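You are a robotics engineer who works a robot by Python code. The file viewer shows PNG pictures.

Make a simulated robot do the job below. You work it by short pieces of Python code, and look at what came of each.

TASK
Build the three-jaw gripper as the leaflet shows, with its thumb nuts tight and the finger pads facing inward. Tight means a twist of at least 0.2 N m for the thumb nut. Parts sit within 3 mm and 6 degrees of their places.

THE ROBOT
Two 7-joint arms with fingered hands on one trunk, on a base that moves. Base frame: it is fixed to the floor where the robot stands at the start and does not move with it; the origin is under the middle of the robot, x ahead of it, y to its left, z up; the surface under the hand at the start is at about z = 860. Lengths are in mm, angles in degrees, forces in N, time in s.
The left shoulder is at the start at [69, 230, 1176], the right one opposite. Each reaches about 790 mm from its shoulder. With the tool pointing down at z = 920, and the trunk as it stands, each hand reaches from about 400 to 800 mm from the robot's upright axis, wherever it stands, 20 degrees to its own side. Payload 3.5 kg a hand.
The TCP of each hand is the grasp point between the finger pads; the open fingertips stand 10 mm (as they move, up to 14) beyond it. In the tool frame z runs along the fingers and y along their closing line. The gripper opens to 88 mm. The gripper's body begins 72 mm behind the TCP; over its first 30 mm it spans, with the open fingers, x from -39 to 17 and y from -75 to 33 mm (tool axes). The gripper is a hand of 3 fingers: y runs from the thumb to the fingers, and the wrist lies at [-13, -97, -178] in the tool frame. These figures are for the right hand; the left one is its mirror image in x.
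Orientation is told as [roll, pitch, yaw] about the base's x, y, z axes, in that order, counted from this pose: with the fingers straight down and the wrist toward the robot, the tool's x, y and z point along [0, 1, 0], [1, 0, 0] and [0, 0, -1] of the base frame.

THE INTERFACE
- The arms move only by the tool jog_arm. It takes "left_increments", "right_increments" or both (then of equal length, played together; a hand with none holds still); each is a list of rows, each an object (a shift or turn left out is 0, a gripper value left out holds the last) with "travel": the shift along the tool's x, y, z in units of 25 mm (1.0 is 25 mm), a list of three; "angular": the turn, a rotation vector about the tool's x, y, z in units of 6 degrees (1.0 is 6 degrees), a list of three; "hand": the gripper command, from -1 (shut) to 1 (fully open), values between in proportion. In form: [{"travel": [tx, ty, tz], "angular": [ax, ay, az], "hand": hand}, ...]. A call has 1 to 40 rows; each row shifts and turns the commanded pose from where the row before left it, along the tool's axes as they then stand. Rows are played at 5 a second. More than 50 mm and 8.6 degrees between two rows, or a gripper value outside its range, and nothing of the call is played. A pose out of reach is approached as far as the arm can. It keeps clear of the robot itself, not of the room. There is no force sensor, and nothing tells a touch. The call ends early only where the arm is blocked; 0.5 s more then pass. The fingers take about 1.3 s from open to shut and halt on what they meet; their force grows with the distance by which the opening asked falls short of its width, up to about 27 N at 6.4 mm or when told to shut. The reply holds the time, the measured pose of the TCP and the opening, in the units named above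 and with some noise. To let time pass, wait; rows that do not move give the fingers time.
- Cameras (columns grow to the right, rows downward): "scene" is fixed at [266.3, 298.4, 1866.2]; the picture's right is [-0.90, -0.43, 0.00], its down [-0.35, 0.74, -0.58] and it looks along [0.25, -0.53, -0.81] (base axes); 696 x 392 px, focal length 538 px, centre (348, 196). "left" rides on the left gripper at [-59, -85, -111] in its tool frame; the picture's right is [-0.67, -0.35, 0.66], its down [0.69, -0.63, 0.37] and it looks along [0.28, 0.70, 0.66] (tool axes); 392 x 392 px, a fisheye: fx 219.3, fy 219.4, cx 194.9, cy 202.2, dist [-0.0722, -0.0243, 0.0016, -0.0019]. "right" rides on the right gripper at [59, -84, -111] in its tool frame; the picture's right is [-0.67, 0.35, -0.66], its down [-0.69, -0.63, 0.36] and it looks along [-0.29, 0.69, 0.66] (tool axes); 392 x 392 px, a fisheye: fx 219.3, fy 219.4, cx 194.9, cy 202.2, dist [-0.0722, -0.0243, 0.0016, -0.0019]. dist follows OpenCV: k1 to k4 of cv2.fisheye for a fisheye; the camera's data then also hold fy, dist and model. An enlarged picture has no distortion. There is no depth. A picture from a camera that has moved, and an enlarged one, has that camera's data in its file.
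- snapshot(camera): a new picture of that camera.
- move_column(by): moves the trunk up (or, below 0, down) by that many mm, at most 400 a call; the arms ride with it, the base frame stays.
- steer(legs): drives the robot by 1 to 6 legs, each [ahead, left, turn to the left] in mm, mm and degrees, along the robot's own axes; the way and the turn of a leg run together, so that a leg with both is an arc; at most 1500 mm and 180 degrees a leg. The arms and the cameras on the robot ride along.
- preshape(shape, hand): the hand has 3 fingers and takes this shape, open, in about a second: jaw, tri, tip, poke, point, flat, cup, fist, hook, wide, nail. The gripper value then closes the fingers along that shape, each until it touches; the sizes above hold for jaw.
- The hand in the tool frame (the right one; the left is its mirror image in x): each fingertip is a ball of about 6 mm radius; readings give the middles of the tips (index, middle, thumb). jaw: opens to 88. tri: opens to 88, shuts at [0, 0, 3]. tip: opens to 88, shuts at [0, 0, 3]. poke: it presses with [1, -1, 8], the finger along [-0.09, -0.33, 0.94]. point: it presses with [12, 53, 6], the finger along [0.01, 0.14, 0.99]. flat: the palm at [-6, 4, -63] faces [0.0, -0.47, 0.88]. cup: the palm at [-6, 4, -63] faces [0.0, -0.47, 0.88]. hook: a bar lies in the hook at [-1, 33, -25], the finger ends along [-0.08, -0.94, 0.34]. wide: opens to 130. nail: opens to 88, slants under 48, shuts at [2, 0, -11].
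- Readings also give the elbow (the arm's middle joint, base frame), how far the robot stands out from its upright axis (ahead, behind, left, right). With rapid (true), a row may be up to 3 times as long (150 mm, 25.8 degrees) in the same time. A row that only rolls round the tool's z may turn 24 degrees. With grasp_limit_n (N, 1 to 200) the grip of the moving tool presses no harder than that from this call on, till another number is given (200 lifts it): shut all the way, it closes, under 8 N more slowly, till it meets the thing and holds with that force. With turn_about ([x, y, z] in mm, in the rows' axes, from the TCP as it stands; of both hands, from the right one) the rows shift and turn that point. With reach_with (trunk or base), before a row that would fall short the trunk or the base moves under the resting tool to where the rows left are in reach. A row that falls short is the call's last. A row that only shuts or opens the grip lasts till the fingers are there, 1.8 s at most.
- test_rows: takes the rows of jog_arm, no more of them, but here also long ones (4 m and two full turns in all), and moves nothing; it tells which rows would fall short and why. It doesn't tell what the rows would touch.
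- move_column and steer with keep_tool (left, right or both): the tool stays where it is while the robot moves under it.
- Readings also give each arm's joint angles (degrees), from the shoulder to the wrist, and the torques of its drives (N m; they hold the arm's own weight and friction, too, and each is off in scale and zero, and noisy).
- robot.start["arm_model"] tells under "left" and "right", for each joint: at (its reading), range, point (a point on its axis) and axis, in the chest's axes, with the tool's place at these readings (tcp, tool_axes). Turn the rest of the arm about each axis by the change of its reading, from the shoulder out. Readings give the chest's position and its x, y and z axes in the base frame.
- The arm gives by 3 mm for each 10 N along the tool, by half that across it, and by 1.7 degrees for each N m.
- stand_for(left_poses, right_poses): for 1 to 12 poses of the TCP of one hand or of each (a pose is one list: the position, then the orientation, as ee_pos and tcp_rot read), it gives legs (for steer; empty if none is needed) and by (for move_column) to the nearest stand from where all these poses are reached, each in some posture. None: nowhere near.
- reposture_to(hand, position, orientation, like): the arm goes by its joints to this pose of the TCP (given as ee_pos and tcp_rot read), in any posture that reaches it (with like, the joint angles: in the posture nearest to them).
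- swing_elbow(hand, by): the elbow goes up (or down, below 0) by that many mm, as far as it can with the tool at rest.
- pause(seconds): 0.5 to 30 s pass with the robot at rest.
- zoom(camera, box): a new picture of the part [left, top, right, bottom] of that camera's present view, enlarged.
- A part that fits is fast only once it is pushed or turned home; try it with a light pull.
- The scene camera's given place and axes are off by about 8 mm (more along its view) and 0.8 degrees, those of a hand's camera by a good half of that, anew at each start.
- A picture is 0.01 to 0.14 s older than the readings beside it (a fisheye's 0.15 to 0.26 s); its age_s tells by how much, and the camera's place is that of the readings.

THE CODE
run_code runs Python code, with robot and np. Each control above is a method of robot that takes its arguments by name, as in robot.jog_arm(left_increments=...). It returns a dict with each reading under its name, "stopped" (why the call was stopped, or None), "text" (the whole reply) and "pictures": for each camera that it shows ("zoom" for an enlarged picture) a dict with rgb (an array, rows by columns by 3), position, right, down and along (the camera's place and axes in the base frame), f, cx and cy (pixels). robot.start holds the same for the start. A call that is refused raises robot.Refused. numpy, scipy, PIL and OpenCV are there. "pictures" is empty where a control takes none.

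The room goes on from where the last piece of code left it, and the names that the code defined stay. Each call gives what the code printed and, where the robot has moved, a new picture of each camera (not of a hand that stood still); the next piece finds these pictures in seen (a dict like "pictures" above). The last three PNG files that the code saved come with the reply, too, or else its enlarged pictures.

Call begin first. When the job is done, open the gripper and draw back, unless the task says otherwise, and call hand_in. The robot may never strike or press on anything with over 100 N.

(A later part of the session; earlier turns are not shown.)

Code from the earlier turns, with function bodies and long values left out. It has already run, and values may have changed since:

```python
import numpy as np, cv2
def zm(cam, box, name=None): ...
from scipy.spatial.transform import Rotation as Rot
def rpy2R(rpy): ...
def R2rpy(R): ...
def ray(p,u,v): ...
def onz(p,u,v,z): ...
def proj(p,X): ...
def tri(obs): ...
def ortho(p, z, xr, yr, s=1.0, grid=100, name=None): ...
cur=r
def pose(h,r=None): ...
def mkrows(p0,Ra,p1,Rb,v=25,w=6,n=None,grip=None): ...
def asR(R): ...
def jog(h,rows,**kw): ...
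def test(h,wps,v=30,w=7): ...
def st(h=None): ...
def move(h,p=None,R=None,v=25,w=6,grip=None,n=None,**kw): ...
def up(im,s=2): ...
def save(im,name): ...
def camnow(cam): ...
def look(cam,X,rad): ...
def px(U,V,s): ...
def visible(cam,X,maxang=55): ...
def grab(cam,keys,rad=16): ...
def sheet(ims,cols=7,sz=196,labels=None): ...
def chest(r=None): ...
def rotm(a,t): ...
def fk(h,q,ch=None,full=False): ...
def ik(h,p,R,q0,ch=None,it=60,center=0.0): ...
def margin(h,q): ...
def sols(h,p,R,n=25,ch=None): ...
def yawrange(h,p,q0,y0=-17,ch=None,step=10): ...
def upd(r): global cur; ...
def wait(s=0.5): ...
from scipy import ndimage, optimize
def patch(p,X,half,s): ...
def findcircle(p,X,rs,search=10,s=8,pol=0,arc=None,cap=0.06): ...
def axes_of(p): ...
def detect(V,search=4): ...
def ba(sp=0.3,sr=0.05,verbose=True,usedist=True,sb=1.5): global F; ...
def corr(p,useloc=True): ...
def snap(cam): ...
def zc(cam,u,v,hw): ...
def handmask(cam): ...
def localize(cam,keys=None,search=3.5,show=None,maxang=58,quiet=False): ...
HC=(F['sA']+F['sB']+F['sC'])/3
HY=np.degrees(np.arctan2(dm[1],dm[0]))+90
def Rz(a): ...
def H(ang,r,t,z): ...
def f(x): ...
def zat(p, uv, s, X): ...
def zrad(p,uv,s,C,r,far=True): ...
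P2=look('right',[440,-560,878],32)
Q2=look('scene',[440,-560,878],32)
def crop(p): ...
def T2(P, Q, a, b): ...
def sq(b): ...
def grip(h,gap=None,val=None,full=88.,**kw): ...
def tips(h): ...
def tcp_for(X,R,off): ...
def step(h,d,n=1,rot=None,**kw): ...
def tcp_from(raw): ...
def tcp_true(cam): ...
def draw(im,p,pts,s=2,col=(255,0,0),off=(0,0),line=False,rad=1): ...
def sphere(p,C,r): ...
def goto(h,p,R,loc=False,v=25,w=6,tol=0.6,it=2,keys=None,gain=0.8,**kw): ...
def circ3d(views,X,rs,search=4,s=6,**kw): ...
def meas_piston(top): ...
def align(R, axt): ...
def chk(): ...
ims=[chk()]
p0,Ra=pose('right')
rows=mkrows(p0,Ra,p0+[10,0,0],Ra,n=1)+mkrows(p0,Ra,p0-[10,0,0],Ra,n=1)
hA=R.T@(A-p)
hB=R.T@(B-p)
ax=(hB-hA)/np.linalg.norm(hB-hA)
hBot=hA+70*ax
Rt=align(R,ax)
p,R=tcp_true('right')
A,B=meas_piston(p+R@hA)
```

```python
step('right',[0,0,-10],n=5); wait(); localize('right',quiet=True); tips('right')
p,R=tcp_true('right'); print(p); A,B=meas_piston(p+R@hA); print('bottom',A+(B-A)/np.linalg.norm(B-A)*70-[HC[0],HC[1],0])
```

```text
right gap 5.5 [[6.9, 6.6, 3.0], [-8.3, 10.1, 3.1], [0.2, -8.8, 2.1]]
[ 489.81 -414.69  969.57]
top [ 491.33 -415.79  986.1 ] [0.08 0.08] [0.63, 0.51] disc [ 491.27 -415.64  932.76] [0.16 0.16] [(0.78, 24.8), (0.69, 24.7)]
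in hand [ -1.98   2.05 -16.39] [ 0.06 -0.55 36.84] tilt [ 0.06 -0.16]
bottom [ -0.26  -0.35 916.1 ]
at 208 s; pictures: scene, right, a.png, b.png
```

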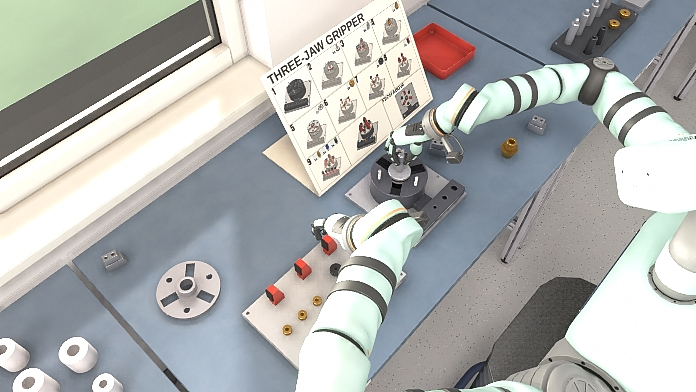

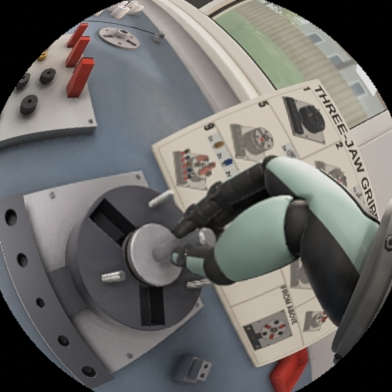

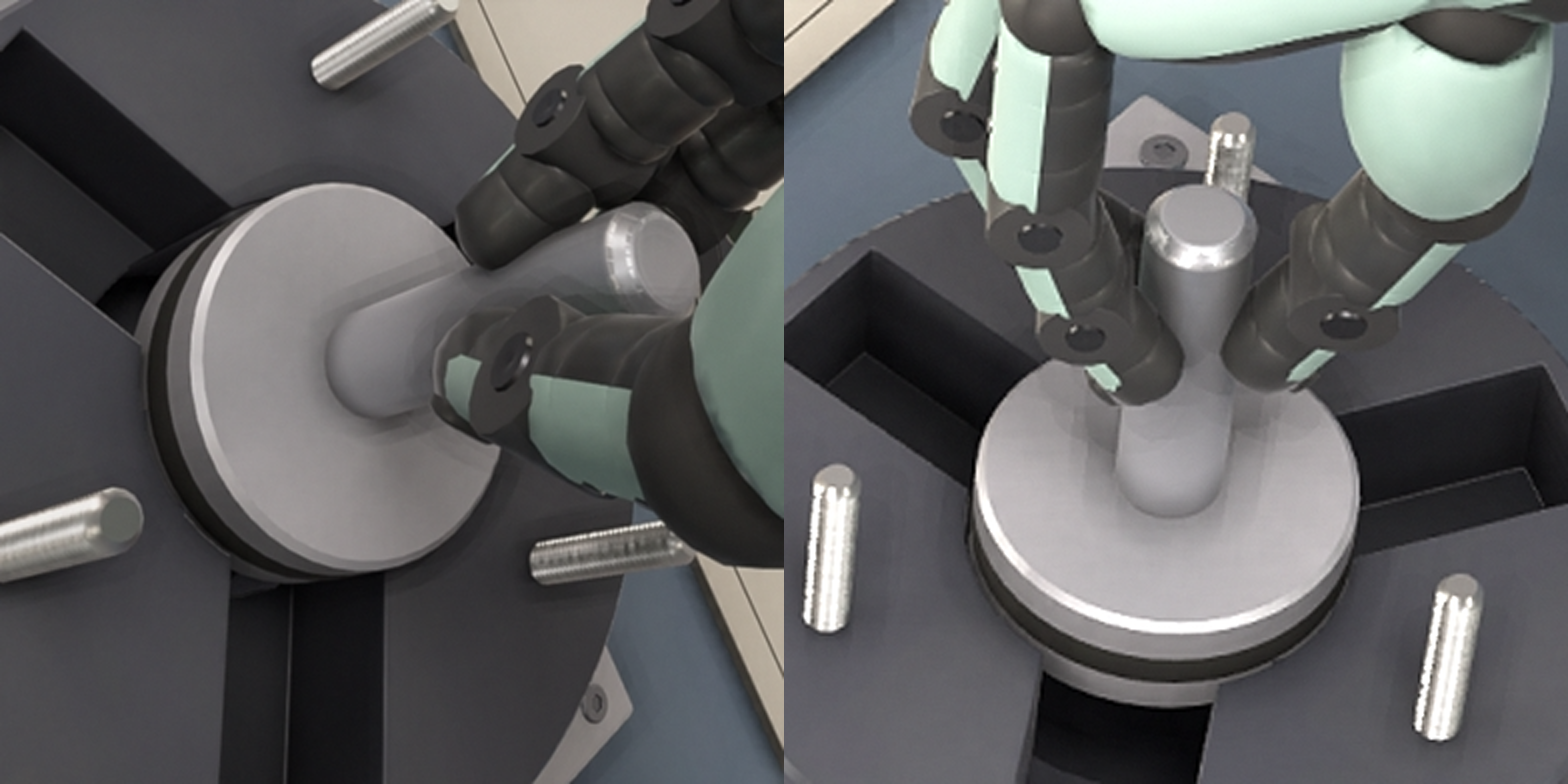

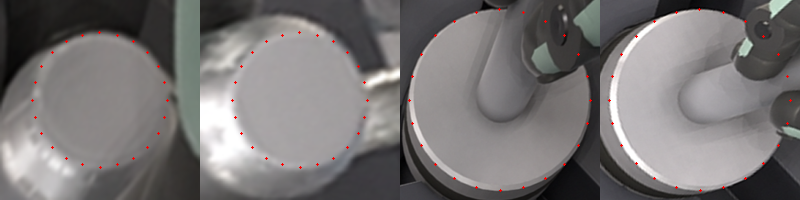

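```python
def rodtop(g):
    vs=[look('right',g,16),look('scene',g,16)]; A,ra,da=circ3d(vs,g,[4.9,5.0,5.1]); p,R=tcp_true('right')
    print('top',A-[HC[0],HC[1],0],ra,'in hand',R.T@(A-p),'tcp',p); return A
for dz in [15,12,8,3]:
    step('right',[0,0,-dz],n=max(2,dz//3)); wait(); localize('right',quiet=True); tips('right'); p,R=tcp_true('right'); A=rodtop(p+R@hA)
a=look('scene',[HC[0],HC[1],925],70); b=look('right',[HC[0],HC[1],925],50); save(np.hstack([up(crop(a)),up(b['rgb'])]),'a.png')
```

```text
right gap 4.6 [[7.7, 6.3, 2.5], [-8.3, 10.1, 3.1], [0.2, -8.8, 2.1]]
top [  0.46   1.56 970.6 ] [0. 0.] in hand [ -1.13   2.23 -16.45] tcp [ 490.45 -413.45  954.03]
right gap 4.6 [[6.9, 5.9, 2.7], [-8.3, 10.1, 3.1], [0.2, -8.8, 2.1]]
top [ -0.85   1.6  957.86] [0.01 0.01] in hand [ -1.19   2.09 -16.43] tcp [ 489.26 -413.31  941.32]
right gap 4.8 [[5.8, 6.6, 3.1], [-8.3, 10.1, 3.1], [-0.3, -8.9, 2.3]]
top [ -1.67   0.15 949.86] [0.2 0.2] in hand [ -2.69   1.65 -16.03] tcp [ 488.55 -413.2   933.69]
right gap 4.1 [[6.7, 6.7, 2.3], [-8.3, 10.1, 3.1], [-1.1, -9.1, 3.2]]
top [ -0.83  -0.71 948.92] [0.02 0.02] in hand [ -2.58   1.53 -16.61] tcp [ 489.56 -414.15  932.17]
at 214 s; pictures: scene, right, a.png
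```

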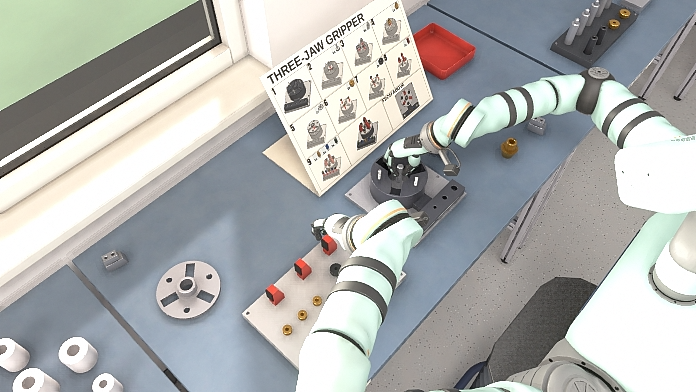

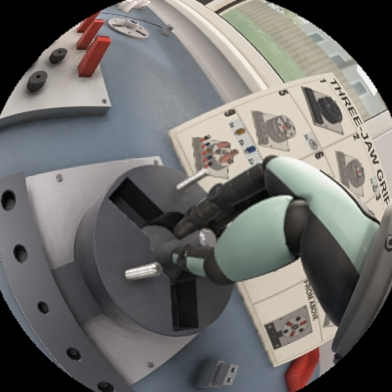

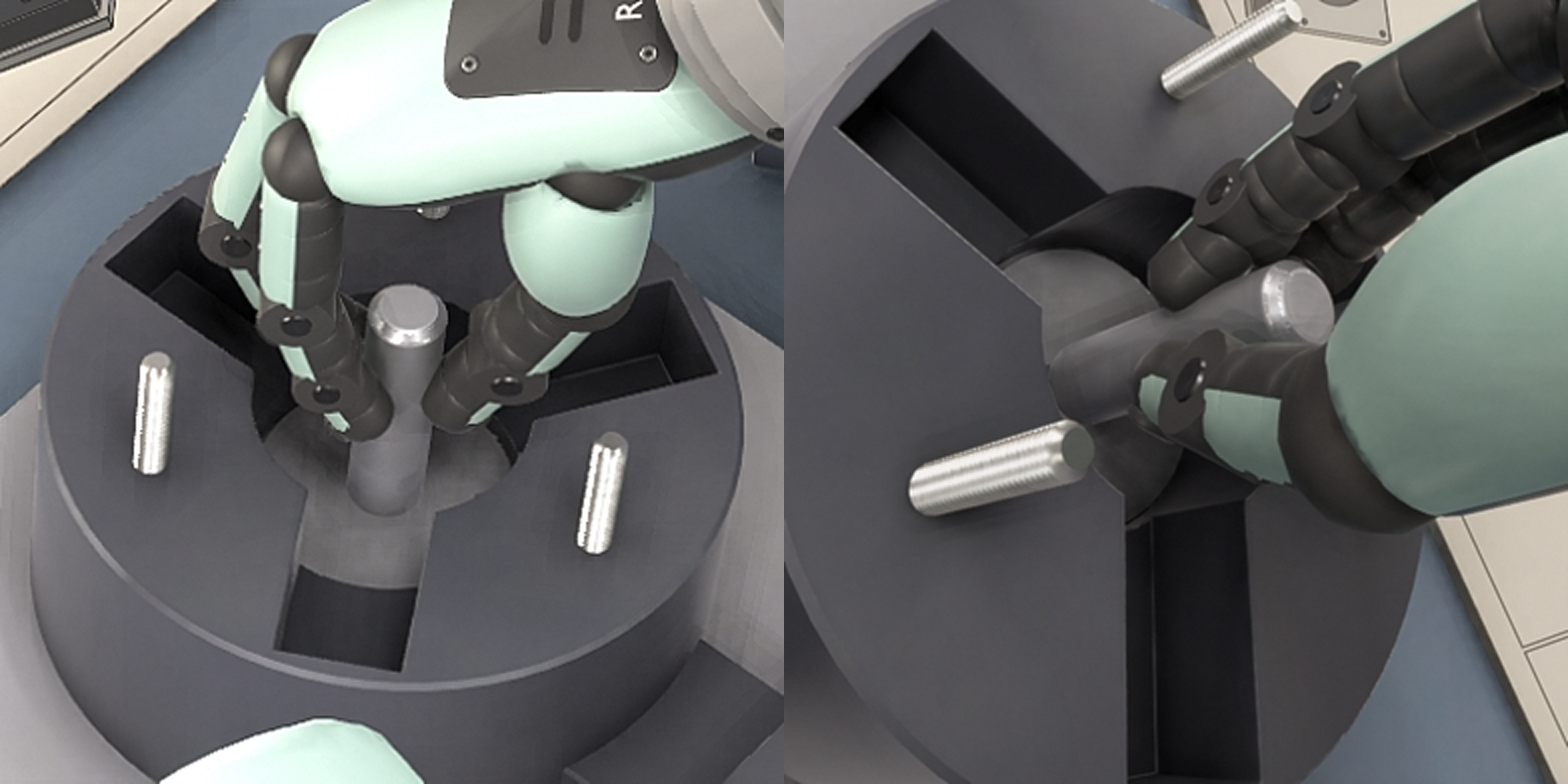

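```python
grip('right',24); step('right',[0,0,60],n=5); wait(); localize('right',quiet=True)
A=rodtop(np.array([HC[0],HC[1],949]))
a=look('scene',[HC[0],HC[1],925],70); b=look('right',[HC[0],HC[1],925],50); save(np.hstack([up(crop(a)),up(b['rgb'])]),'a.png')
```

```text
right gap 22.2 [[7.0, 18.0, 3.7], [-8.0, 18.1, 2.8], [0.1, -18.2, 2.6]]
top [ -0.63  -0.77 949.22] [0.21 0.21] in hand [ 0.91 -1.03 42.6 ] tcp [ 489.78 -415.63  991.83]
at 218 s; pictures: scene, right, a.png
```

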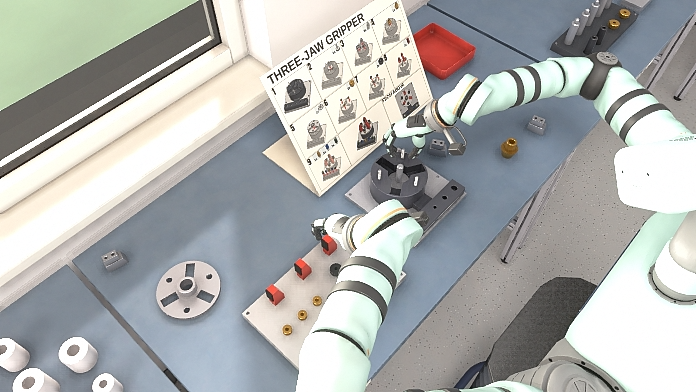

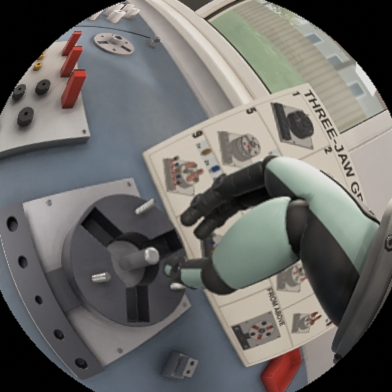

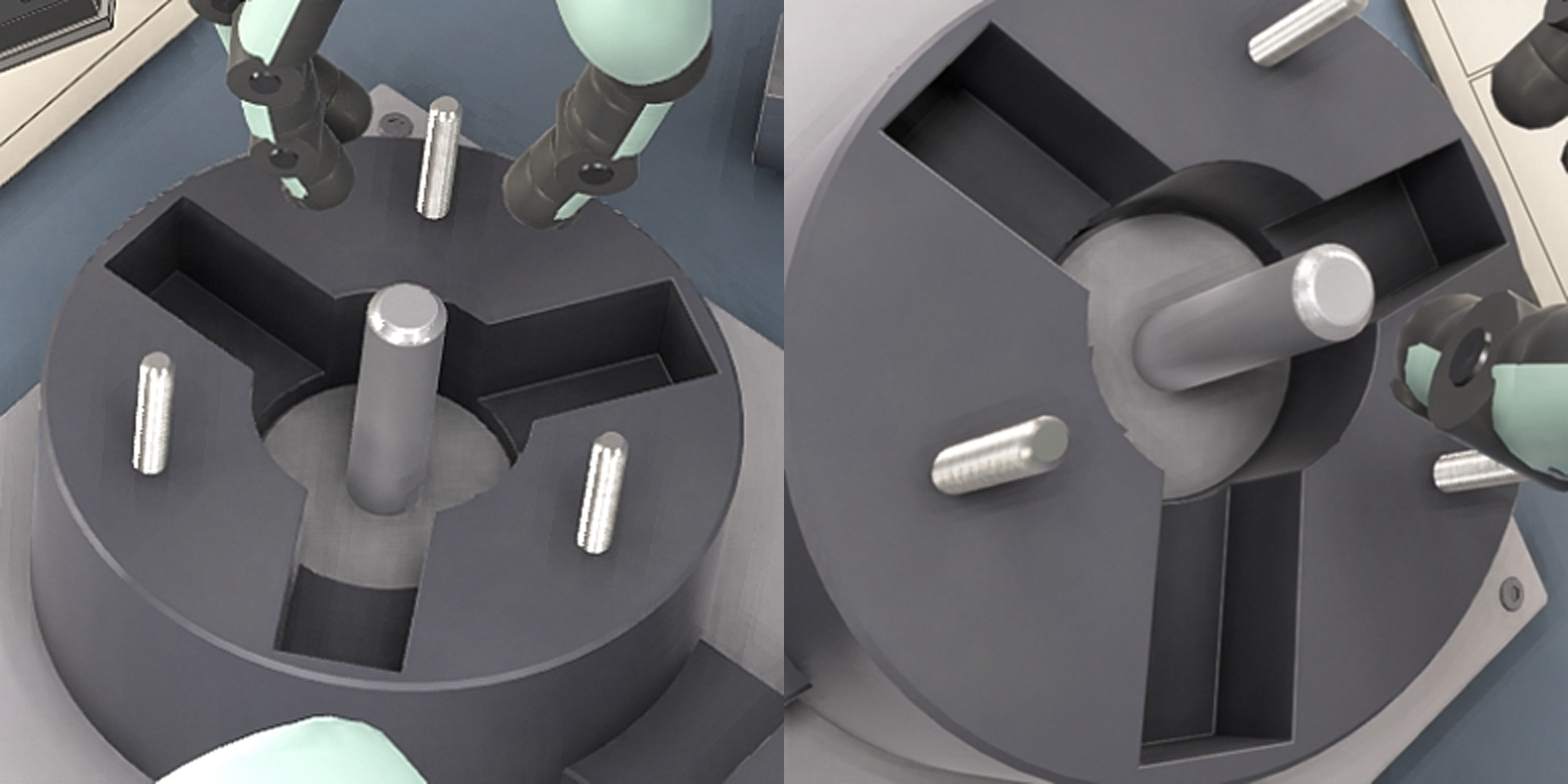

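```python
from scipy.spatial import ConvexHull
print('slot floor',zat(a,(177+304,270),2,H(0,58.5,-11.2,0)),zat(a,(660+304,354),2,H(-120,58.5,11.2,0)))
def seg(P0,P1,n1,n2,ds=1.0,trim=0.8):
    P0=np.array(P0,float);P1=np.array(P1,float);L=np.linalg.norm(P1-P0);T=(P1-P0)/L; n=max(2,int((L-2*trim)/ds)); t=np.linspace(trim,L-trim,n)
    return np.c_[P0+np.outer(t,T),np.tile(T,(n,1)),np.tile(n1,(n,1)),np.tile(n2,(n,1))]
def circ(c,r,n1=(0,0,1),n2='out',ds=1.0,n=None):
    n=n or max(16,int(2*np.pi*r/ds)); t=np.arange(n)*2*np.pi/n; rad=np.c_[np.cos(t),np.sin(t),0*t]; T=np.c_[-np.sin(t),np.cos(t),0*t]
    def nn(s): 
        if isinstance(s,str): return rad if s=='out' else -rad
        if len(s)==2: return rad*s[0]+np.array([0,0,s[1]])
        return np.tile(s,(n,1))
    return np.c_[np.array(c)+r*rad,T,nn(n1),nn(n2)]
def hull_edges(V,skip=lambda P0,P1:False):
    V=np.array(V,float); h=ConvexHull(V); E={}
    for s_,eq in zip(h.simplices,h.equations):
        for i,j in [(0,1),(1,2),(0,2)]: E.setdefault(tuple(sorted((s_[i],s_[j]))),[]).append(eq[:3])
    return [seg(V[i],V[j],*ns) for (i,j),ns in E.items() if ns[0]@ns[1]<0.999 and not skip(V[i],V[j])], np.unique(h.equations.round(5),axis=0)
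def cylhull(r0,z0,r1,z1,c=(0,0),n=24):
    t=np.arange(n)*2*np.pi/n
    return np.unique(ConvexHull(np.r_[np.c_[c[0]+r0*np.cos(t),c[1]+r0*np.sin(t),0*t+z0],np.c_[c[0]+r1*np.cos(t),c[1]+r1*np.sin(t),0*t+z1]]).equations.round(5),axis=0)
def hidden(P,o,eq,eps=0.25):
    D=o-P; a=D@eq[:,:3].T; b=-(P@eq[:,:3].T+eq[:,3]+eps)
    with np.errstate(divide='ignore',invalid='ignore'): t=b/a
    t0=np.maximum(0,np.where(a<0,t,-np.inf).max(1)); t1=np.minimum(1,np.where(a>0,t,np.inf).min(1))
    return (t0<t1)&~((a==0)&(b<0)).any(1)
def caps_hidden(P,o,caps):
    out=np.zeros(len(P),bool); D=o-P; L=np.linalg.norm(D,axis=1); D=D/L[:,None]
    for A,B,r in caps:
        for s_ in np.linspace(0,1,max(2,int(np.linalg.norm(B-A)/3)+1)):
            C=A+s_*(B-A); t=np.clip(((C-P)*D).sum(1),0,L); out|=np.linalg.norm(P+D*t[:,None]-C,axis=1)<r
    return out
def hand_caps(h):
    p,R=tcp_true(h); T=np.array(cur[h+'_fingertips']); caps=[]; sx=1 if h=='right' else -1
    for t in T[:2]:
        if t[2]<-25: continue
        j1=t+[0,9,-15]; j2=t+[0,19,-34]; j3=np.array([t[0],20,-80])
        caps+=[(t,j1,7),(j1,j2,8.5),(j2,j3,9.5)]
    t=T[2]; j1=t+[0,-11,-15]; j2=t+[0,-21,-38]; j3=np.array([0,-42,-70])
    caps+=[(t,j1,7.7),(j1,j2,9.5),(j2,j3,14.5)]
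    return [(p+R@A,p+R@B,r) for A,B,r in caps]
def model_pts(model,p,c,R,caps,wocc):
    o=R.T@(p['position']-c); E=model['E']
    if 'sil' in model:
        ex=[]
        for (cx,cy,r0,z0,r1,z1) in model['sil']:
            d=o[:2]-[cx,cy]; Ld=np.linalg.norm(d); sl=(r1-r0)/(z1-z0); re=r0+sl*(o[2]-z0)
            if abs(re)<Ld:
                a0=np.arctan2(d[1],d[0]); da=np.arccos(re/Ld)
                for sg in (1,-1):
                    u=np.array([np.cos(a0+sg*da),np.sin(a0+sg*da)]); P0=np.r_[[cx,cy]+r0*u,z0]; P1=np.r_[[cx,cy]+r1*u,z1]; nn=(o-P0)/np.linalg.norm(o-P0); ex.append(seg(P0,P1,nn,nn,ds=0.7,trim=0.3))
        E=np.vstack([E]+ex)
    V=o-E[:,:3]; V/=np.linalg.norm(V,axis=1,keepdims=True)
    ok=((V*E[:,6:9]).sum(1)>0.06)|((V*E[:,9:12]).sum(1)>0.06)
    for eq in model.get('occ',[]): ok&=~hidden(E[:,:3],o,eq)
    W=E[:,:3]@R.T+c
    if caps: ok&=~caps_hidden(W,p['position'],caps)
    if wocc: ok&=~wocc(W,p['position'])
    return E[ok]
def fit(model,views,c,R,caps=None,wocc=None,ranges=(2.5,1.5,0.9,0.6,0.5),prior=(3,3,3,4,4,4),name=None,gmin=0.02,quiet=False):
    c0=np.array(c,float);Ri=np.array(R); x=np.zeros(6); pr=np.array(prior,float)
    G=[cv2.GaussianBlur(np.log(p['rgb'].astype(np.float32)+15),(0,0),0.7) for p in views]
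    def P_(x): return c0+x[:3],Rot.from_rotvec(np.radians(x[3:])).as_matrix()@Ri
    for rg in ranges:
        c,R=P_(x); ob=[]
        for p,g in zip(views,G):
            E=model_pts(model,p,c,R,caps,wocc)
            if len(E)==0: ob.append(None); continue
            W=E[:,:3]@R.T+c; uv=proj(p,W); t=proj(p,W+0.1*E[:,3:6]@R.T)-uv; t/=np.linalg.norm(t,axis=1,keepdims=True)+1e-12; n=np.c_[-t[:,1],t[:,0]]
            vd=W-p['position']; vd/=np.linalg.norm(vd,axis=1,keepdims=True); n3=np.cross(vd,E[:,3:6]@R.T); n3/=np.linalg.norm(n3,axis=1,keepdims=True)+1e-9
            sc=np.abs(((proj(p,W+0.1*n3)-uv)*n).sum(1))*10+1e-6   # px per mm
            K=np.linspace(-1,1,41); off=K[None,:]*np.maximum(rg*sc,2.0)[:,None]
            def samp(o_):
                acc=0
                for a_ in (-1.5,0,1.5):
                    acc=acc+cv2.remap(g,(uv[:,0:1]+n[:,0:1]*o_+t[:,0:1]*a_).astype(np.float32),(uv[:,1:2]+n[:,1:2]*o_+t[:,1:2]*a_).astype(np.float32),cv2.INTER_LINEAR,borderMode=cv2.BORDER_REPLICATE)
                return acc/3
            gr=np.linalg.norm(samp(off+0.8)-samp(off-0.8),axis=2)/1.6/np.sqrt(3)
            pk=np.zeros_like(gr,bool); pk[:,1:-1]=(gr[:,1:-1]>=gr[:,:-2])&(gr[:,1:-1]>=gr[:,2:])
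            sco=np.where(pk,np.sqrt(gr)*np.exp(-K**2/1.0),0); j=sco.argmax(1); ii=np.arange(len(j)); gm=gr[ii,j]*pk[ii,j]
            Hh,Ww=g.shape[:2]; good=(gm>gmin)&(uv[:,0]>3)&(uv[:,0]<Ww-4)&(uv[:,1]>3)&(uv[:,1]<Hh-4)
            ob.append((p,E[good,:3],(uv+n*off[ii,j][:,None])[good],n[good],sc[good],np.minimum(1,gm[good]/0.06)**0.5,len(E)))
        def res(x):
            c,R=P_(x); return [((proj(o[0],o[1]@R.T+c)-o[2])*o[3]).sum(1)/o[4] if o is not None and len(o[1]) else np.zeros(0) for o in ob]
        w=np.concatenate([o[5] for o in ob if o is not None]); cs=max(0.12,rg*0.25)
        def f(x):
            e=np.concatenate(res(x)); return np.r_[w*np.sign(e)*np.sqrt(np.log1p((e/cs)**2))*cs/0.4,x/pr]
        s=optimize.least_squares(f,x); x=s.x
    c,R=P_(x); es=res(x); sd=np.sqrt(np.diag(np.linalg.pinv(s.jac.T@s.jac)))
    info=[(int((np.abs(e)<0.25).sum()),o[6] if o else 0) for e,o in zip(es,ob)]
    if not quiet: print('fit',c,'rpy',Rot.from_matrix(R).as_euler('xyz',degrees=True),'inl',info,'sd',sd)
    if name:
        ims=[]
        for p in views:
            im=up(p['rgb'],2); E=model_pts(model,p,c,R,caps,wocc)
            if len(E): draw(im,p,E[:,:3]@R.T+c)
            ims.append(im[:,304:1088] if p['cam']=='scene' else im)
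        im=np.hstack(ims)
        if len(ims)>2: im=cv2.resize(im,None,fx=2/len(ims),fy=2/len(ims),interpolation=cv2.INTER_AREA)
        save(im,name)
    fit.info=info
    return c,R
def slider_model(xo=16.5,xi=-19.7,xb=-25.5,w=10.85,bl=13.75,bw=7.8,hb=14.9,ht=35.9):
    body=[(x,s*w,z) for s in (1,-1) for x,z in [(xo,-hb),(xi,-hb),(xb,-ht),(xo,-ht)]]
    boss=[(x,y,z) for x in (bl,-bl) for y in (bw,-bw) for z in (0,-hb)]
    e1,h1=hull_edges(body); e2,h2=hull_edges(boss,skip=lambda a,b:a[2]<-1 and b[2]<-1)
    E=np.vstack(e1+e2+[circ((x,0,0),3.75,(0,0,1),(0,0,1),ds=0.8) for x in (7,-7)])
    return dict(E=E,occ=[h1,h2])
SL=slider_model()
c,R=fit(SL,[P2,Q2],[451.3,-561.3,896.4],Rz(12),prior=(3,3,3,.01,.01,4),name='a.png')
```

```text
slot floor (np.float64(900.4966090088618), np.float64(0.222733314311937)) (np.float64(900.5007459835142), np.float64(0.4820781510549136))
fit [ 451.62 -561.51  895.98] rpy [-0.   -0.   13.12] inl [(268, 362), (206, 363)] sd [0.06 0.06 0.11 0.01 0.01 0.18]
at 218 s; pictures: a.png
```

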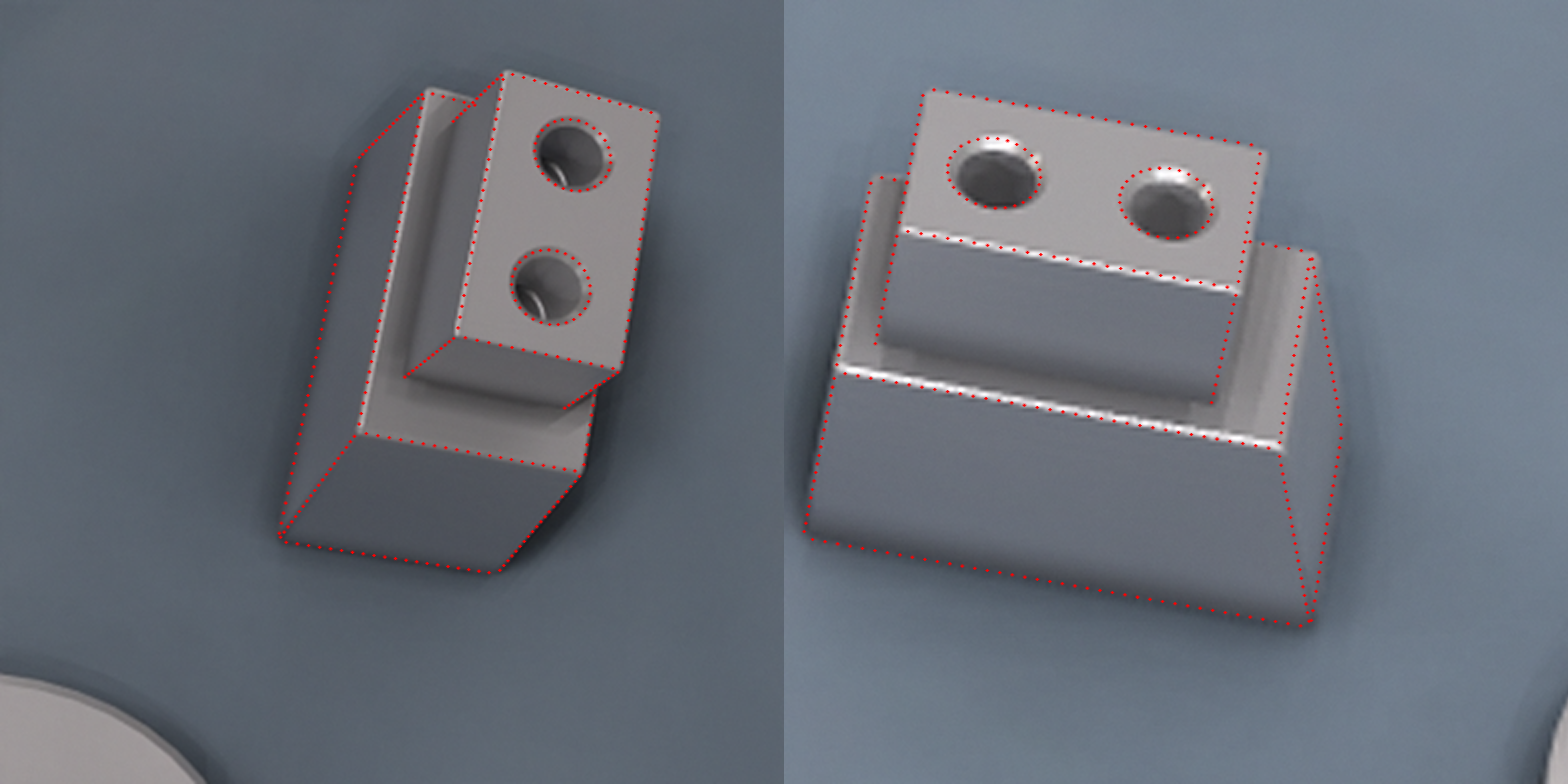

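```python
cS=corr(camnow('scene'))
LA=onz(cS,320,197,861); LB=onz(cS,434,100,861); e=(LB-LA)/np.linalg.norm(LB-LA); o,d=ray(cS,259,76); t=((LA-o)@e)/(d@e); LT=o+t*d
print(LA,LB,LT,np.linalg.norm(LT-LA),np.linalg.norm(LB-LA),'lean',np.degrees(np.arctan2(np.linalg.norm((LT-LA)[:2]),LT[2]-LA[2])))
LN=np.cross(e,LT-LA); LN/=np.linalg.norm(LN); LN*=np.sign(LN[2]); print(LN)
def leafdist(P): return (np.array(P)-LA)@LN
S2=look('scene',onz(cS,537,124,880),32); S3=look('scene',onz(cS,113,260,880),32)
save(np.hstack([up(crop(S2)),up(crop(S3))]),'a.png')
q0=cur['right_joint angles']
for yw in [60,80,95,103]:
    q0,e_=ik('right',[451.6,-561.5,892],yw,q0,it=60,center=0.3); pts=fk('right',q0,full=True)[2]; print(yw,q0.round(0),round(e_,1),margin('right',q0),leafdist(pts[3:]).round(0))
print(test('right',[([451.6,-561.5,980],40),([451.6,-561.5,950],103),([451.6,-561.5,892],103)]))
```

```text
[ 639.33 -320.34  861.  ] [ 518.52 -724.11  861.  ] [ 787.25 -364.6  1124.9 ] 305.7484246145338 421.4613265632192 lean 30.33195948849532
[-0.83  0.25  0.51]
60 [ 54.  52. -34.  77. 121. -89. -28.] 0.0 42.953669368621604 [430. 348. 210. 181.]
80 [  58.   44.  -27.   65.  129. -113.  -39.] 0.0 35.04056799447886 [403. 321. 181. 162.]
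95 [  63.   40.  -30.   55.  137. -126.  -47.] 0.0 27.449582899006202 [393. 308. 160. 148.]
103 [  67.   39.  -34.   50.  141. -131.  -52.] 0.0 22.62137414420974 [390. 304. 150. 142.]
every row is in reach
right fingertips at the last pose, as now bent (base frame): [[440.0, -544.0, 888.0], [455.0, -541.0, 889.0], [455.0, -578.0, 889.0]]
at 218 s; pictures: scene, a.png
```

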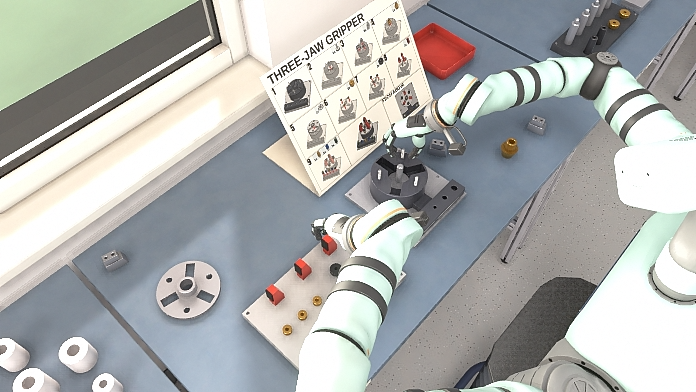

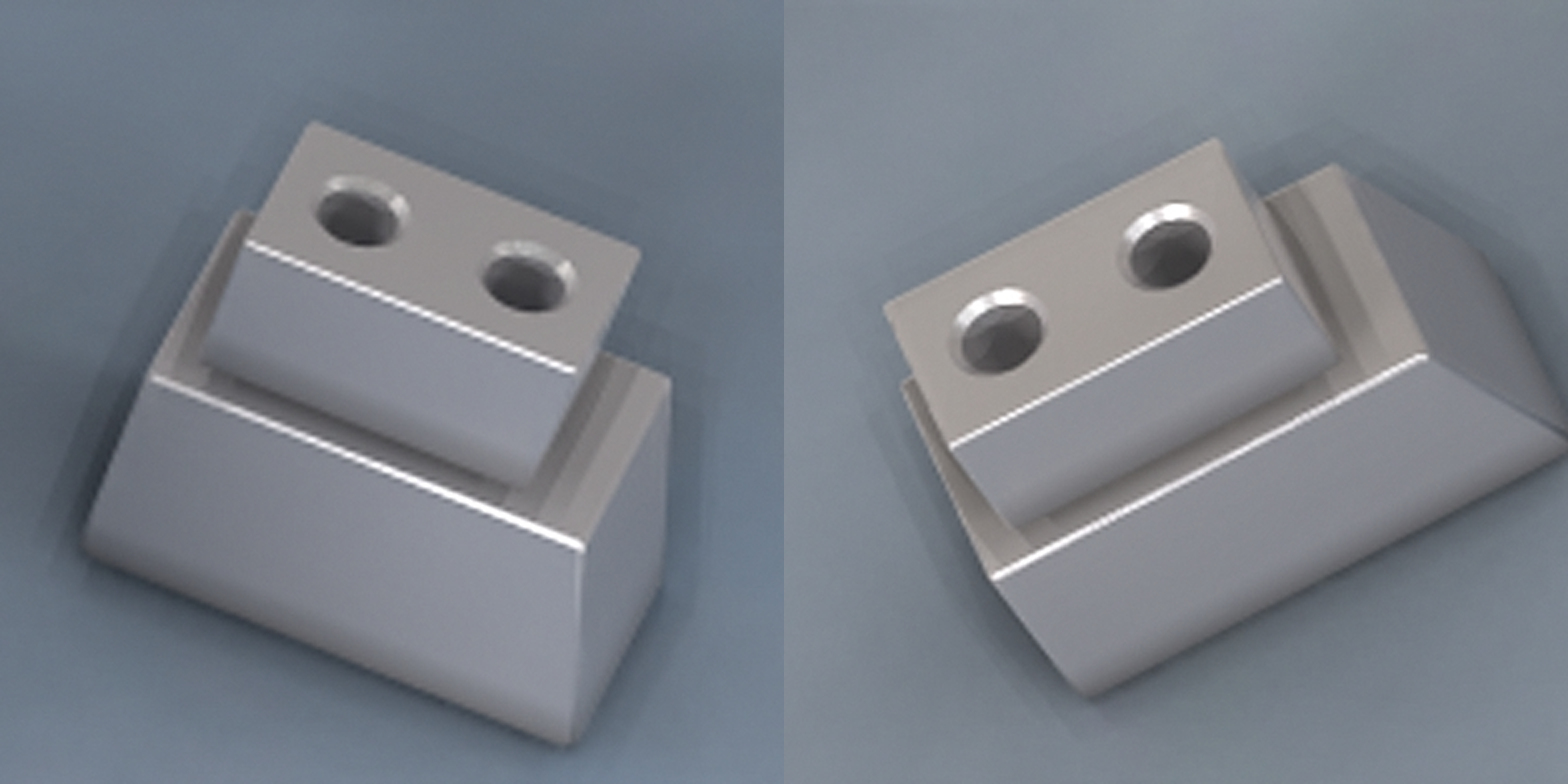

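```python
SLP={1:(c,13.1)}
for k,p,h1,h2 in [(2,S2,(362,211),(529,277)),(3,S3,(998-784,332),(1166-784,245))]:
    A=onz(p,*px(h1[0]+304,h1[1],2),896.3);B=onz(p,*px(h2[0]+304,h2[1],2),896.3); ya=np.degrees(np.arctan2(*(A-B)[1::-1]))
    c_,R_=fit(SL,[p],(A+B)/2,Rz(ya),prior=(3,3,.01,.01,.01,4)); SLP[k]=(c_,Rot.from_matrix(R_).as_euler('xyz',degrees=True)[2])
print(SLP)
c1,y1=SLP[1]; yaw=y1+90
grip('right',36)
goto('right',[c1[0],c1[1],985],40,it=1)
goto('right',[c1[0],c1[1],930],yaw,it=1,loc=True)
vs=[look('right',c1-[0,0,12],28),look('scene',c1-[0,0,12],32)]
c1,R1=fit(SL,vs,c1,Rz(y1),caps=hand_caps('right'),prior=(3,3,3,.01,.01,4),name='a.png')
```

```text
fit [ 257.88 -740.19  896.3 ] rpy [-0.   -0.   -4.56] inl [(260, 362)] sd [0.06 0.07 0.01 0.01 0.01 0.27]
fit [939.49  18.42 896.3 ] rpy [-0.    0.   60.25] inl [(280, 375)] sd [0.06 0.06 0.01 0.01 0.01 0.23]
{1: (array([ 451.62, -561.51,  895.98]), 13.1), 2: (array([ 257.88, -740.19,  896.3 ]), np.float64(-4.562423120832652)), 3: (array([939.49,  18.42, 896.3 ]), np.float64(60.245601395484535))}
right gap 33.0 [[7.3, 24.4, 4.0], [-7.9, 24.2, 3.5], [-0.7, -24.5, 2.7]]
right at [ 449.3  -559.35  987.7 ] [-0.03 -0.18 39.57] err [-2.32  2.16  2.7 ] q [66.6, 68.5, -47.2, 92.8, 119.1, -73.8, -1.4]
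right at [ 453.95 -559.73  927.3 ] [ -0.18  -0.05 103.12] err [ 2.33  1.77 -2.7 ] q [73.9, 45.8, -49.0, 52.9, 152.1, -124.0, -54.4]
fit [ 451.09 -561.61  896.83] rpy [ 0.   -0.   12.53] inl [(266, 336), (155, 233)] sd [0.05 0.04 0.07 0.01 0.01 0.2 ]
at 224 s; pictures: scene, right, a.png
```

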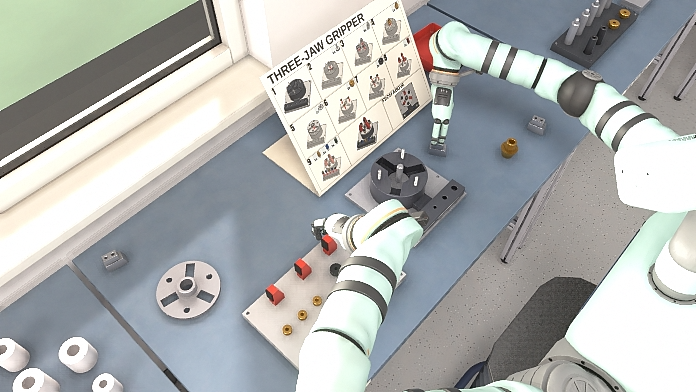

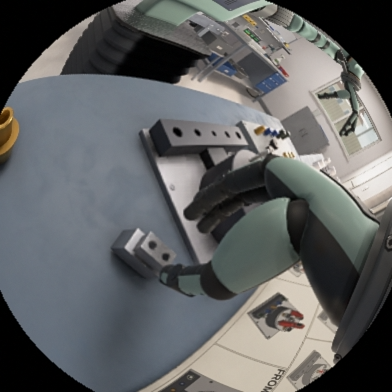

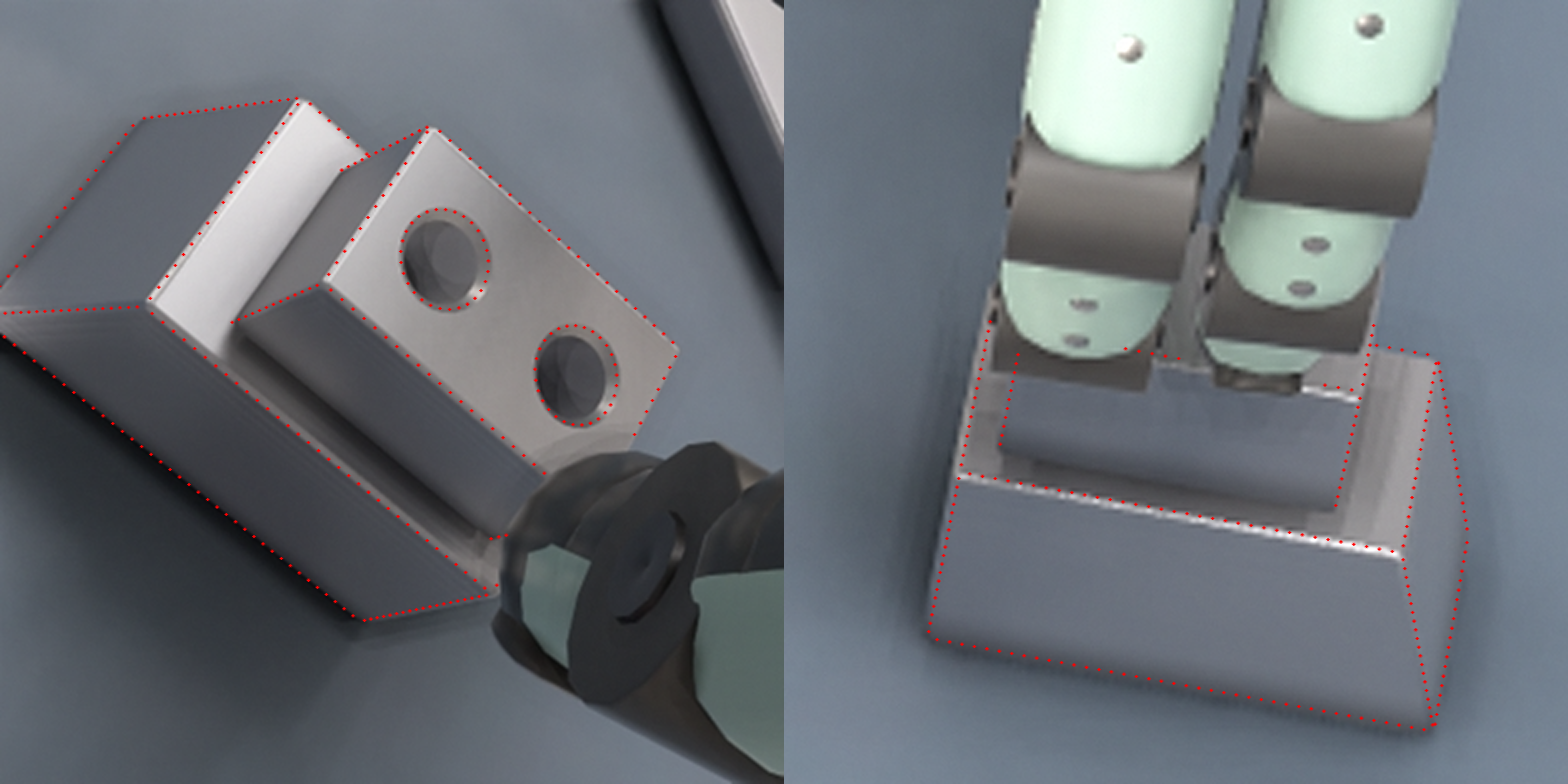

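```python
y1=12.8; yaw=y1+90
g=np.array([451.3,-561.55,893.3])-Rz(y1)@[0.8,0,0]
goto('right',g,yaw,loc=True,v=10,it=3)
grip('right',val=-1,grasp_limit_n=15); wait(); tips('right')
step('right',[0,0,12],n=3); wait(); tips('right'); localize('right')
def measure(h,model,c,R,off,rad,cams=None,name='a.png',wocc=None,**kw):
    cams=cams or [h,'scene']; X=np.array(c)+np.array(R)@np.array(off,float)
    vs=[look(k,X,rad*(1.1 if k=='scene' else 1)) for k in cams]
    c,R=fit(model,vs,c,R,caps=hand_caps(h),wocc=wocc,name=name,**kw)
    p,Rt=tcp_true(h); IH[h]=(Rt.T@(c-p),Rt.T@R)
    print('  in hand',IH[h][0],'part z in tool',IH[h][1][:,2]*57.3)
    return c,R
IH={}
def held(h):
    p,Rt=tcp_true(h); return p+Rt@IH[h][0],Rt@IH[h][1]
p,R=tcp_true('right'); c,Rp=measure('right',SL,np.array([451.3,-561.55,896.4])+(p-g),Rz(y1),[-3,0,-16],32)
```

```text
right at [ 450.69 -561.74  893.63] [ -0.17   0.24 102.77] err [ 0.17 -0.01  0.33] q [70.4, 44.5, -47.9, 52.2, 147.5, -120.8, -58.4]
right gap 10.4 [[8.2, 11.5, 3.3], [-7.5, 12.2, 2.3], [-0.4, -11.9, 2.0]]
right gap 9.4 [[8.2, 11.5, 3.3], [-7.8, 12.1, 3.0], [0.1, -12.1, 2.3]]
right gap 9.5 [[7.0, 11.3, 4.0], [-7.8, 12.1, 3.0], [1.7, -11.1, 3.3]]
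loc right ['NR', 'm3', 'm4', 'm5'] rot [-0.   -0.02  0.  ] shift [ 0.89 -0.01 -0.65] res 0.15
fit [ 451.26 -562.14  908.95] rpy [-0.4  -1.15 12.26] inl [(182, 238), (124, 177)] sd [0.07 0.11 0.08 0.24 0.18 0.21]
  in hand [-0.47  0.19 -2.64] part z in tool [  0.89   0.28 -57.29]
at 232 s; pictures: scene, right, a.png
```

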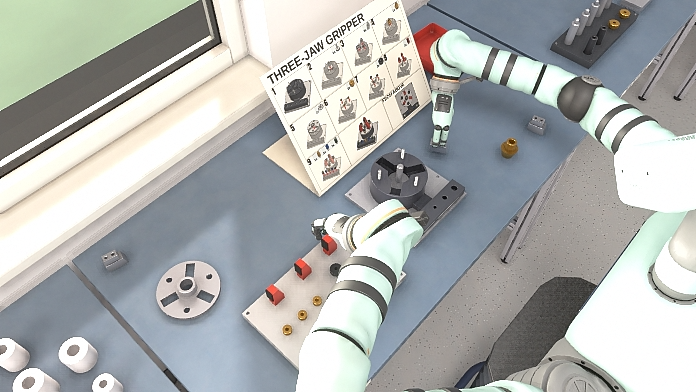

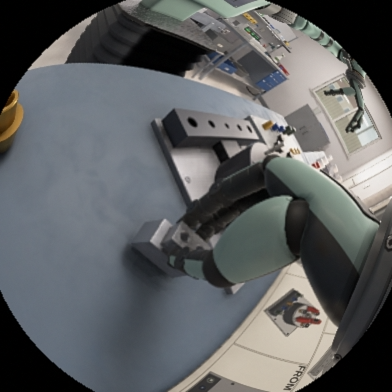

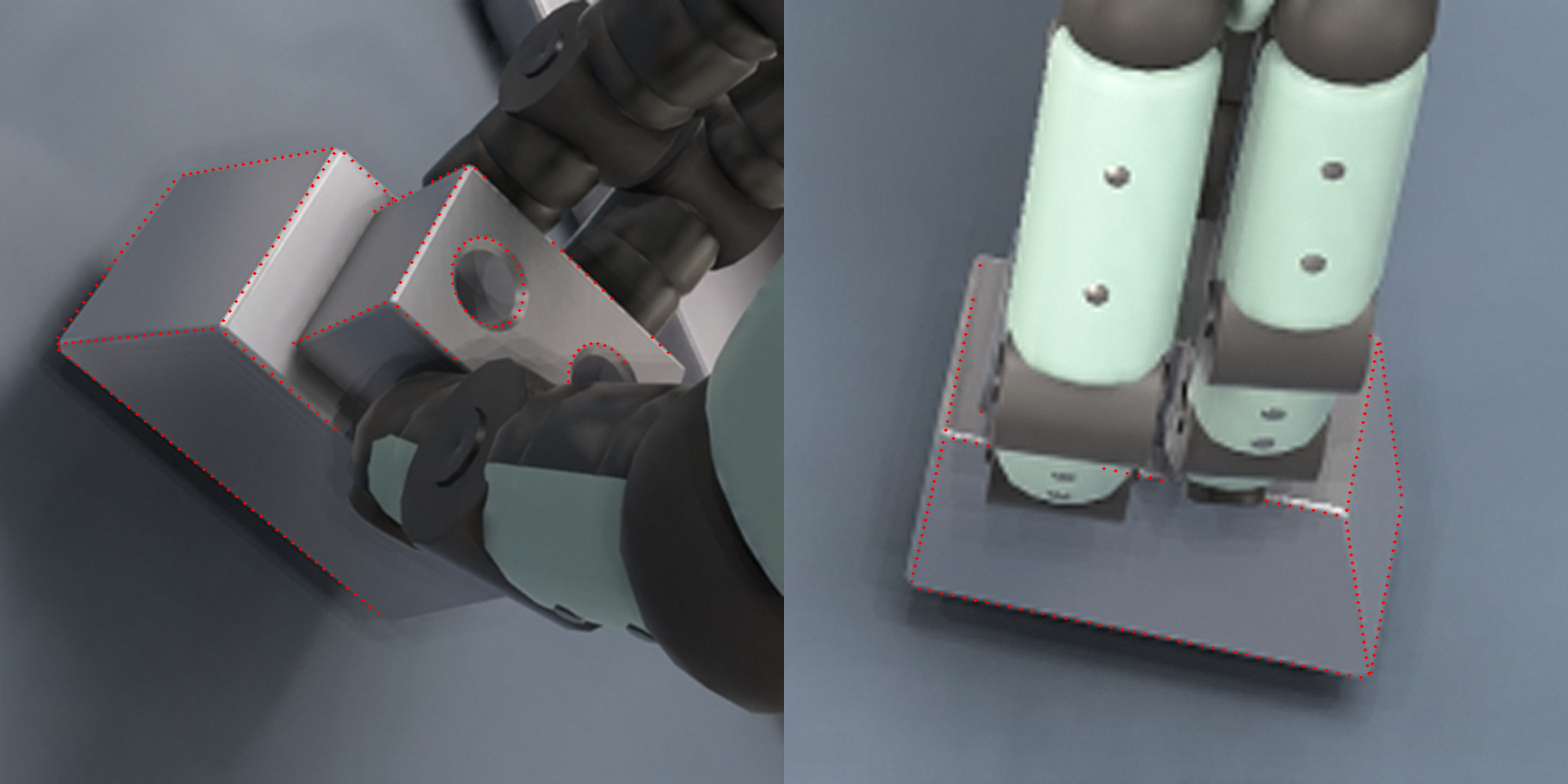

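```python
def put(h,c,R,**kw):   # bring the held part's frame to (c,R)
    Rt=np.array(R)@IH[h][1].T; goto(h,np.array(c,float)-Rt@IH[h][0],Rt,**kw)
def inH(c,R,ang,pt=(0,0,0)):
    v=Rz(-HY-ang)@(np.array(c)+R@np.array(pt,float)-[HC[0],HC[1],0]); return v,Rot.from_matrix(Rz(-HY-ang)@R).as_euler('xyz',degrees=True)
step('right',[0,0,92],n=8); tips('right')
put('right',H(0,41.2,0,1002),Rz(HY),v=12,it=1,loc=True); tips('right')
put('right',H(0,41.2,0,966),Rz(HY),v=8,it=1,loc=True); tips('right')
c,Rp=measure('right',SL,*held('right'),[-3,0,-16],32); print(inH(c,Rp,0,(0,0,-36)))
```

```text
right gap 9.4 [[7.0, 11.3, 4.0], [-7.8, 12.1, 3.0], [1.7, -11.1, 3.3]]
right at [ 531.34 -426.44  997.88] [ 1.25 -0.32 74.15] err [ 0.83  0.45 -1.49] q [84.5, 37.9, -52.7, 58.9, 136.0, -95.5, -26.7]
right gap 9.6 [[7.0, 11.3, 4.0], [-7.1, 12.0, 3.1], [-1.1, -11.3, 1.8]]
right at [ 531.09 -427.32  963.45] [ 0.62 -0.26 74.17] err [ 0.58 -0.44  0.08] q [80.8, 37.1, -52.4, 59.6, 132.2, -92.1, -29.8]
right gap 9.6 [[7.0, 11.3, 4.0], [-7.1, 12.0, 3.1], [-0.1, -11.9, 3.0]]
fit [ 531.78 -427.58  966.41] rpy [  0.01  -0.03 -14.88] inl [(213, 257), (173, 234)] sd [0.06 0.08 0.07 0.18 0.18 0.19]
  in hand [-0.7  -0.05 -2.97] part z in tool [  0.65   0.25 -57.3 ]
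(array([ 42.13,  -0.49, 930.41]), array([ 0.01, -0.03,  1.48]))
at 240 s; pictures: scene, right, a.png
```

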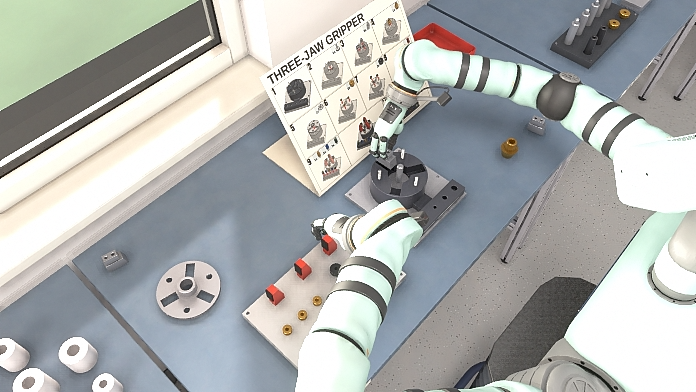

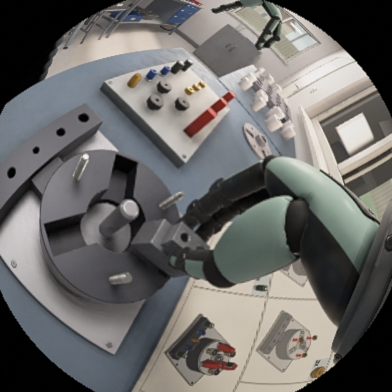

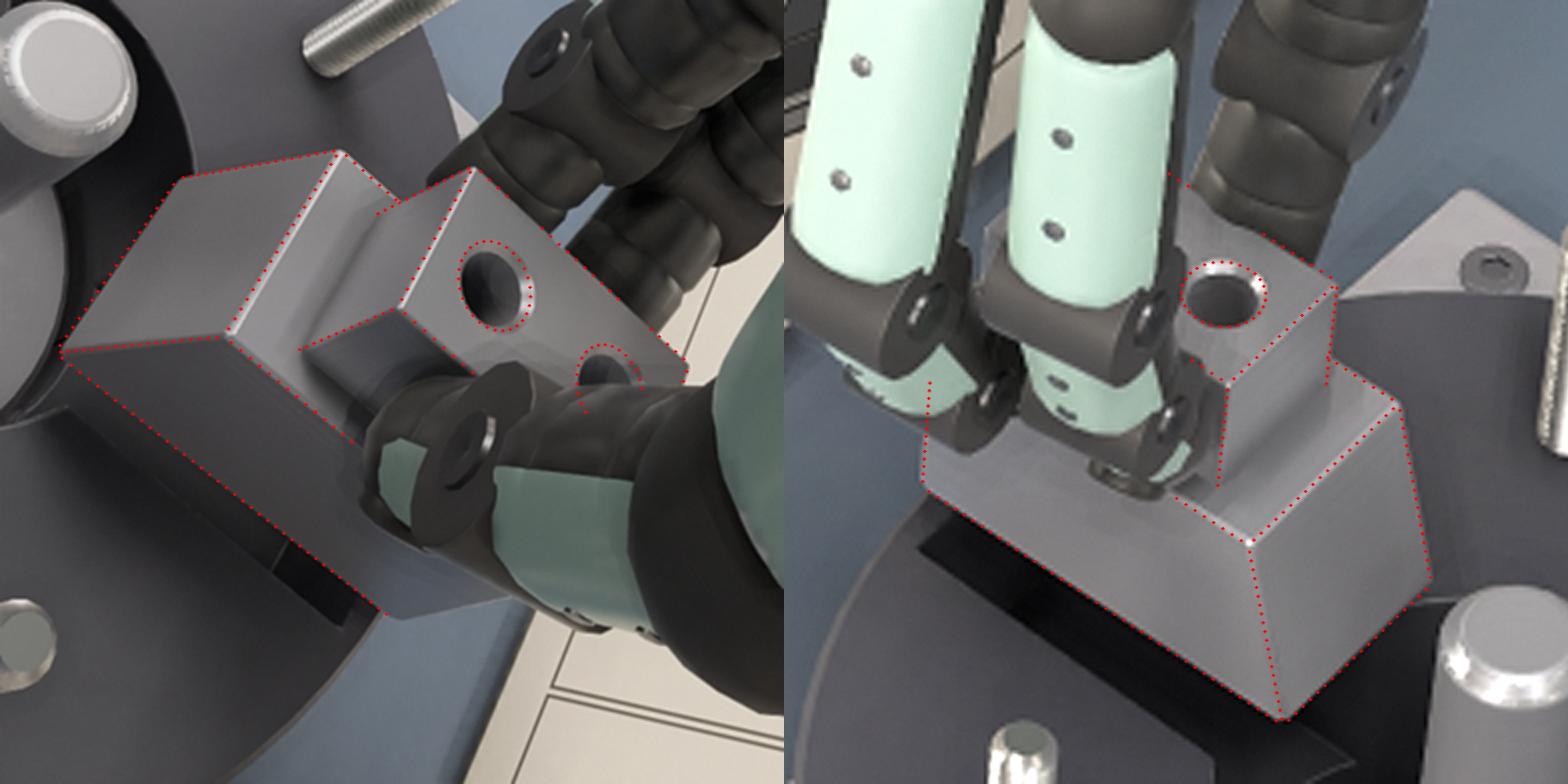

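```python
put('right',H(0,40.6,0,961),Rz(HY),v=3,it=4,tol=0.35,loc=True); tips('right')
c,Rp=measure('right',SL,*held('right'),[-3,0,-16],32); print(inH(c,Rp,0,(0,0,-36)))
```

```text
right at [ 529.78 -426.66  957.94] [ 0.73 -0.22 72.81] err [-0.01 -0.26 -0.09] q [79.9, 37.5, -52.6, 61.1, 130.9, -90.4, -28.8]
right gap 9.6 [[7.0, 11.3, 4.0], [-7.1, 12.0, 3.1], [-0.1, -11.9, 3.0]]
fit [ 530.37 -426.94  961.05] rpy [ -0.17   0.04 -16.14] inl [(213, 258), (174, 236)] sd [0.06 0.08 0.07 0.18 0.19 0.19]
  in hand [-0.61 -0.08 -3.11] part z in tool [  0.69   0.4  -57.29]
(array([ 40.56,  -0.39, 925.05]), array([-0.17,  0.04,  0.22]))
at 242 s; pictures: scene, right, a.png
```

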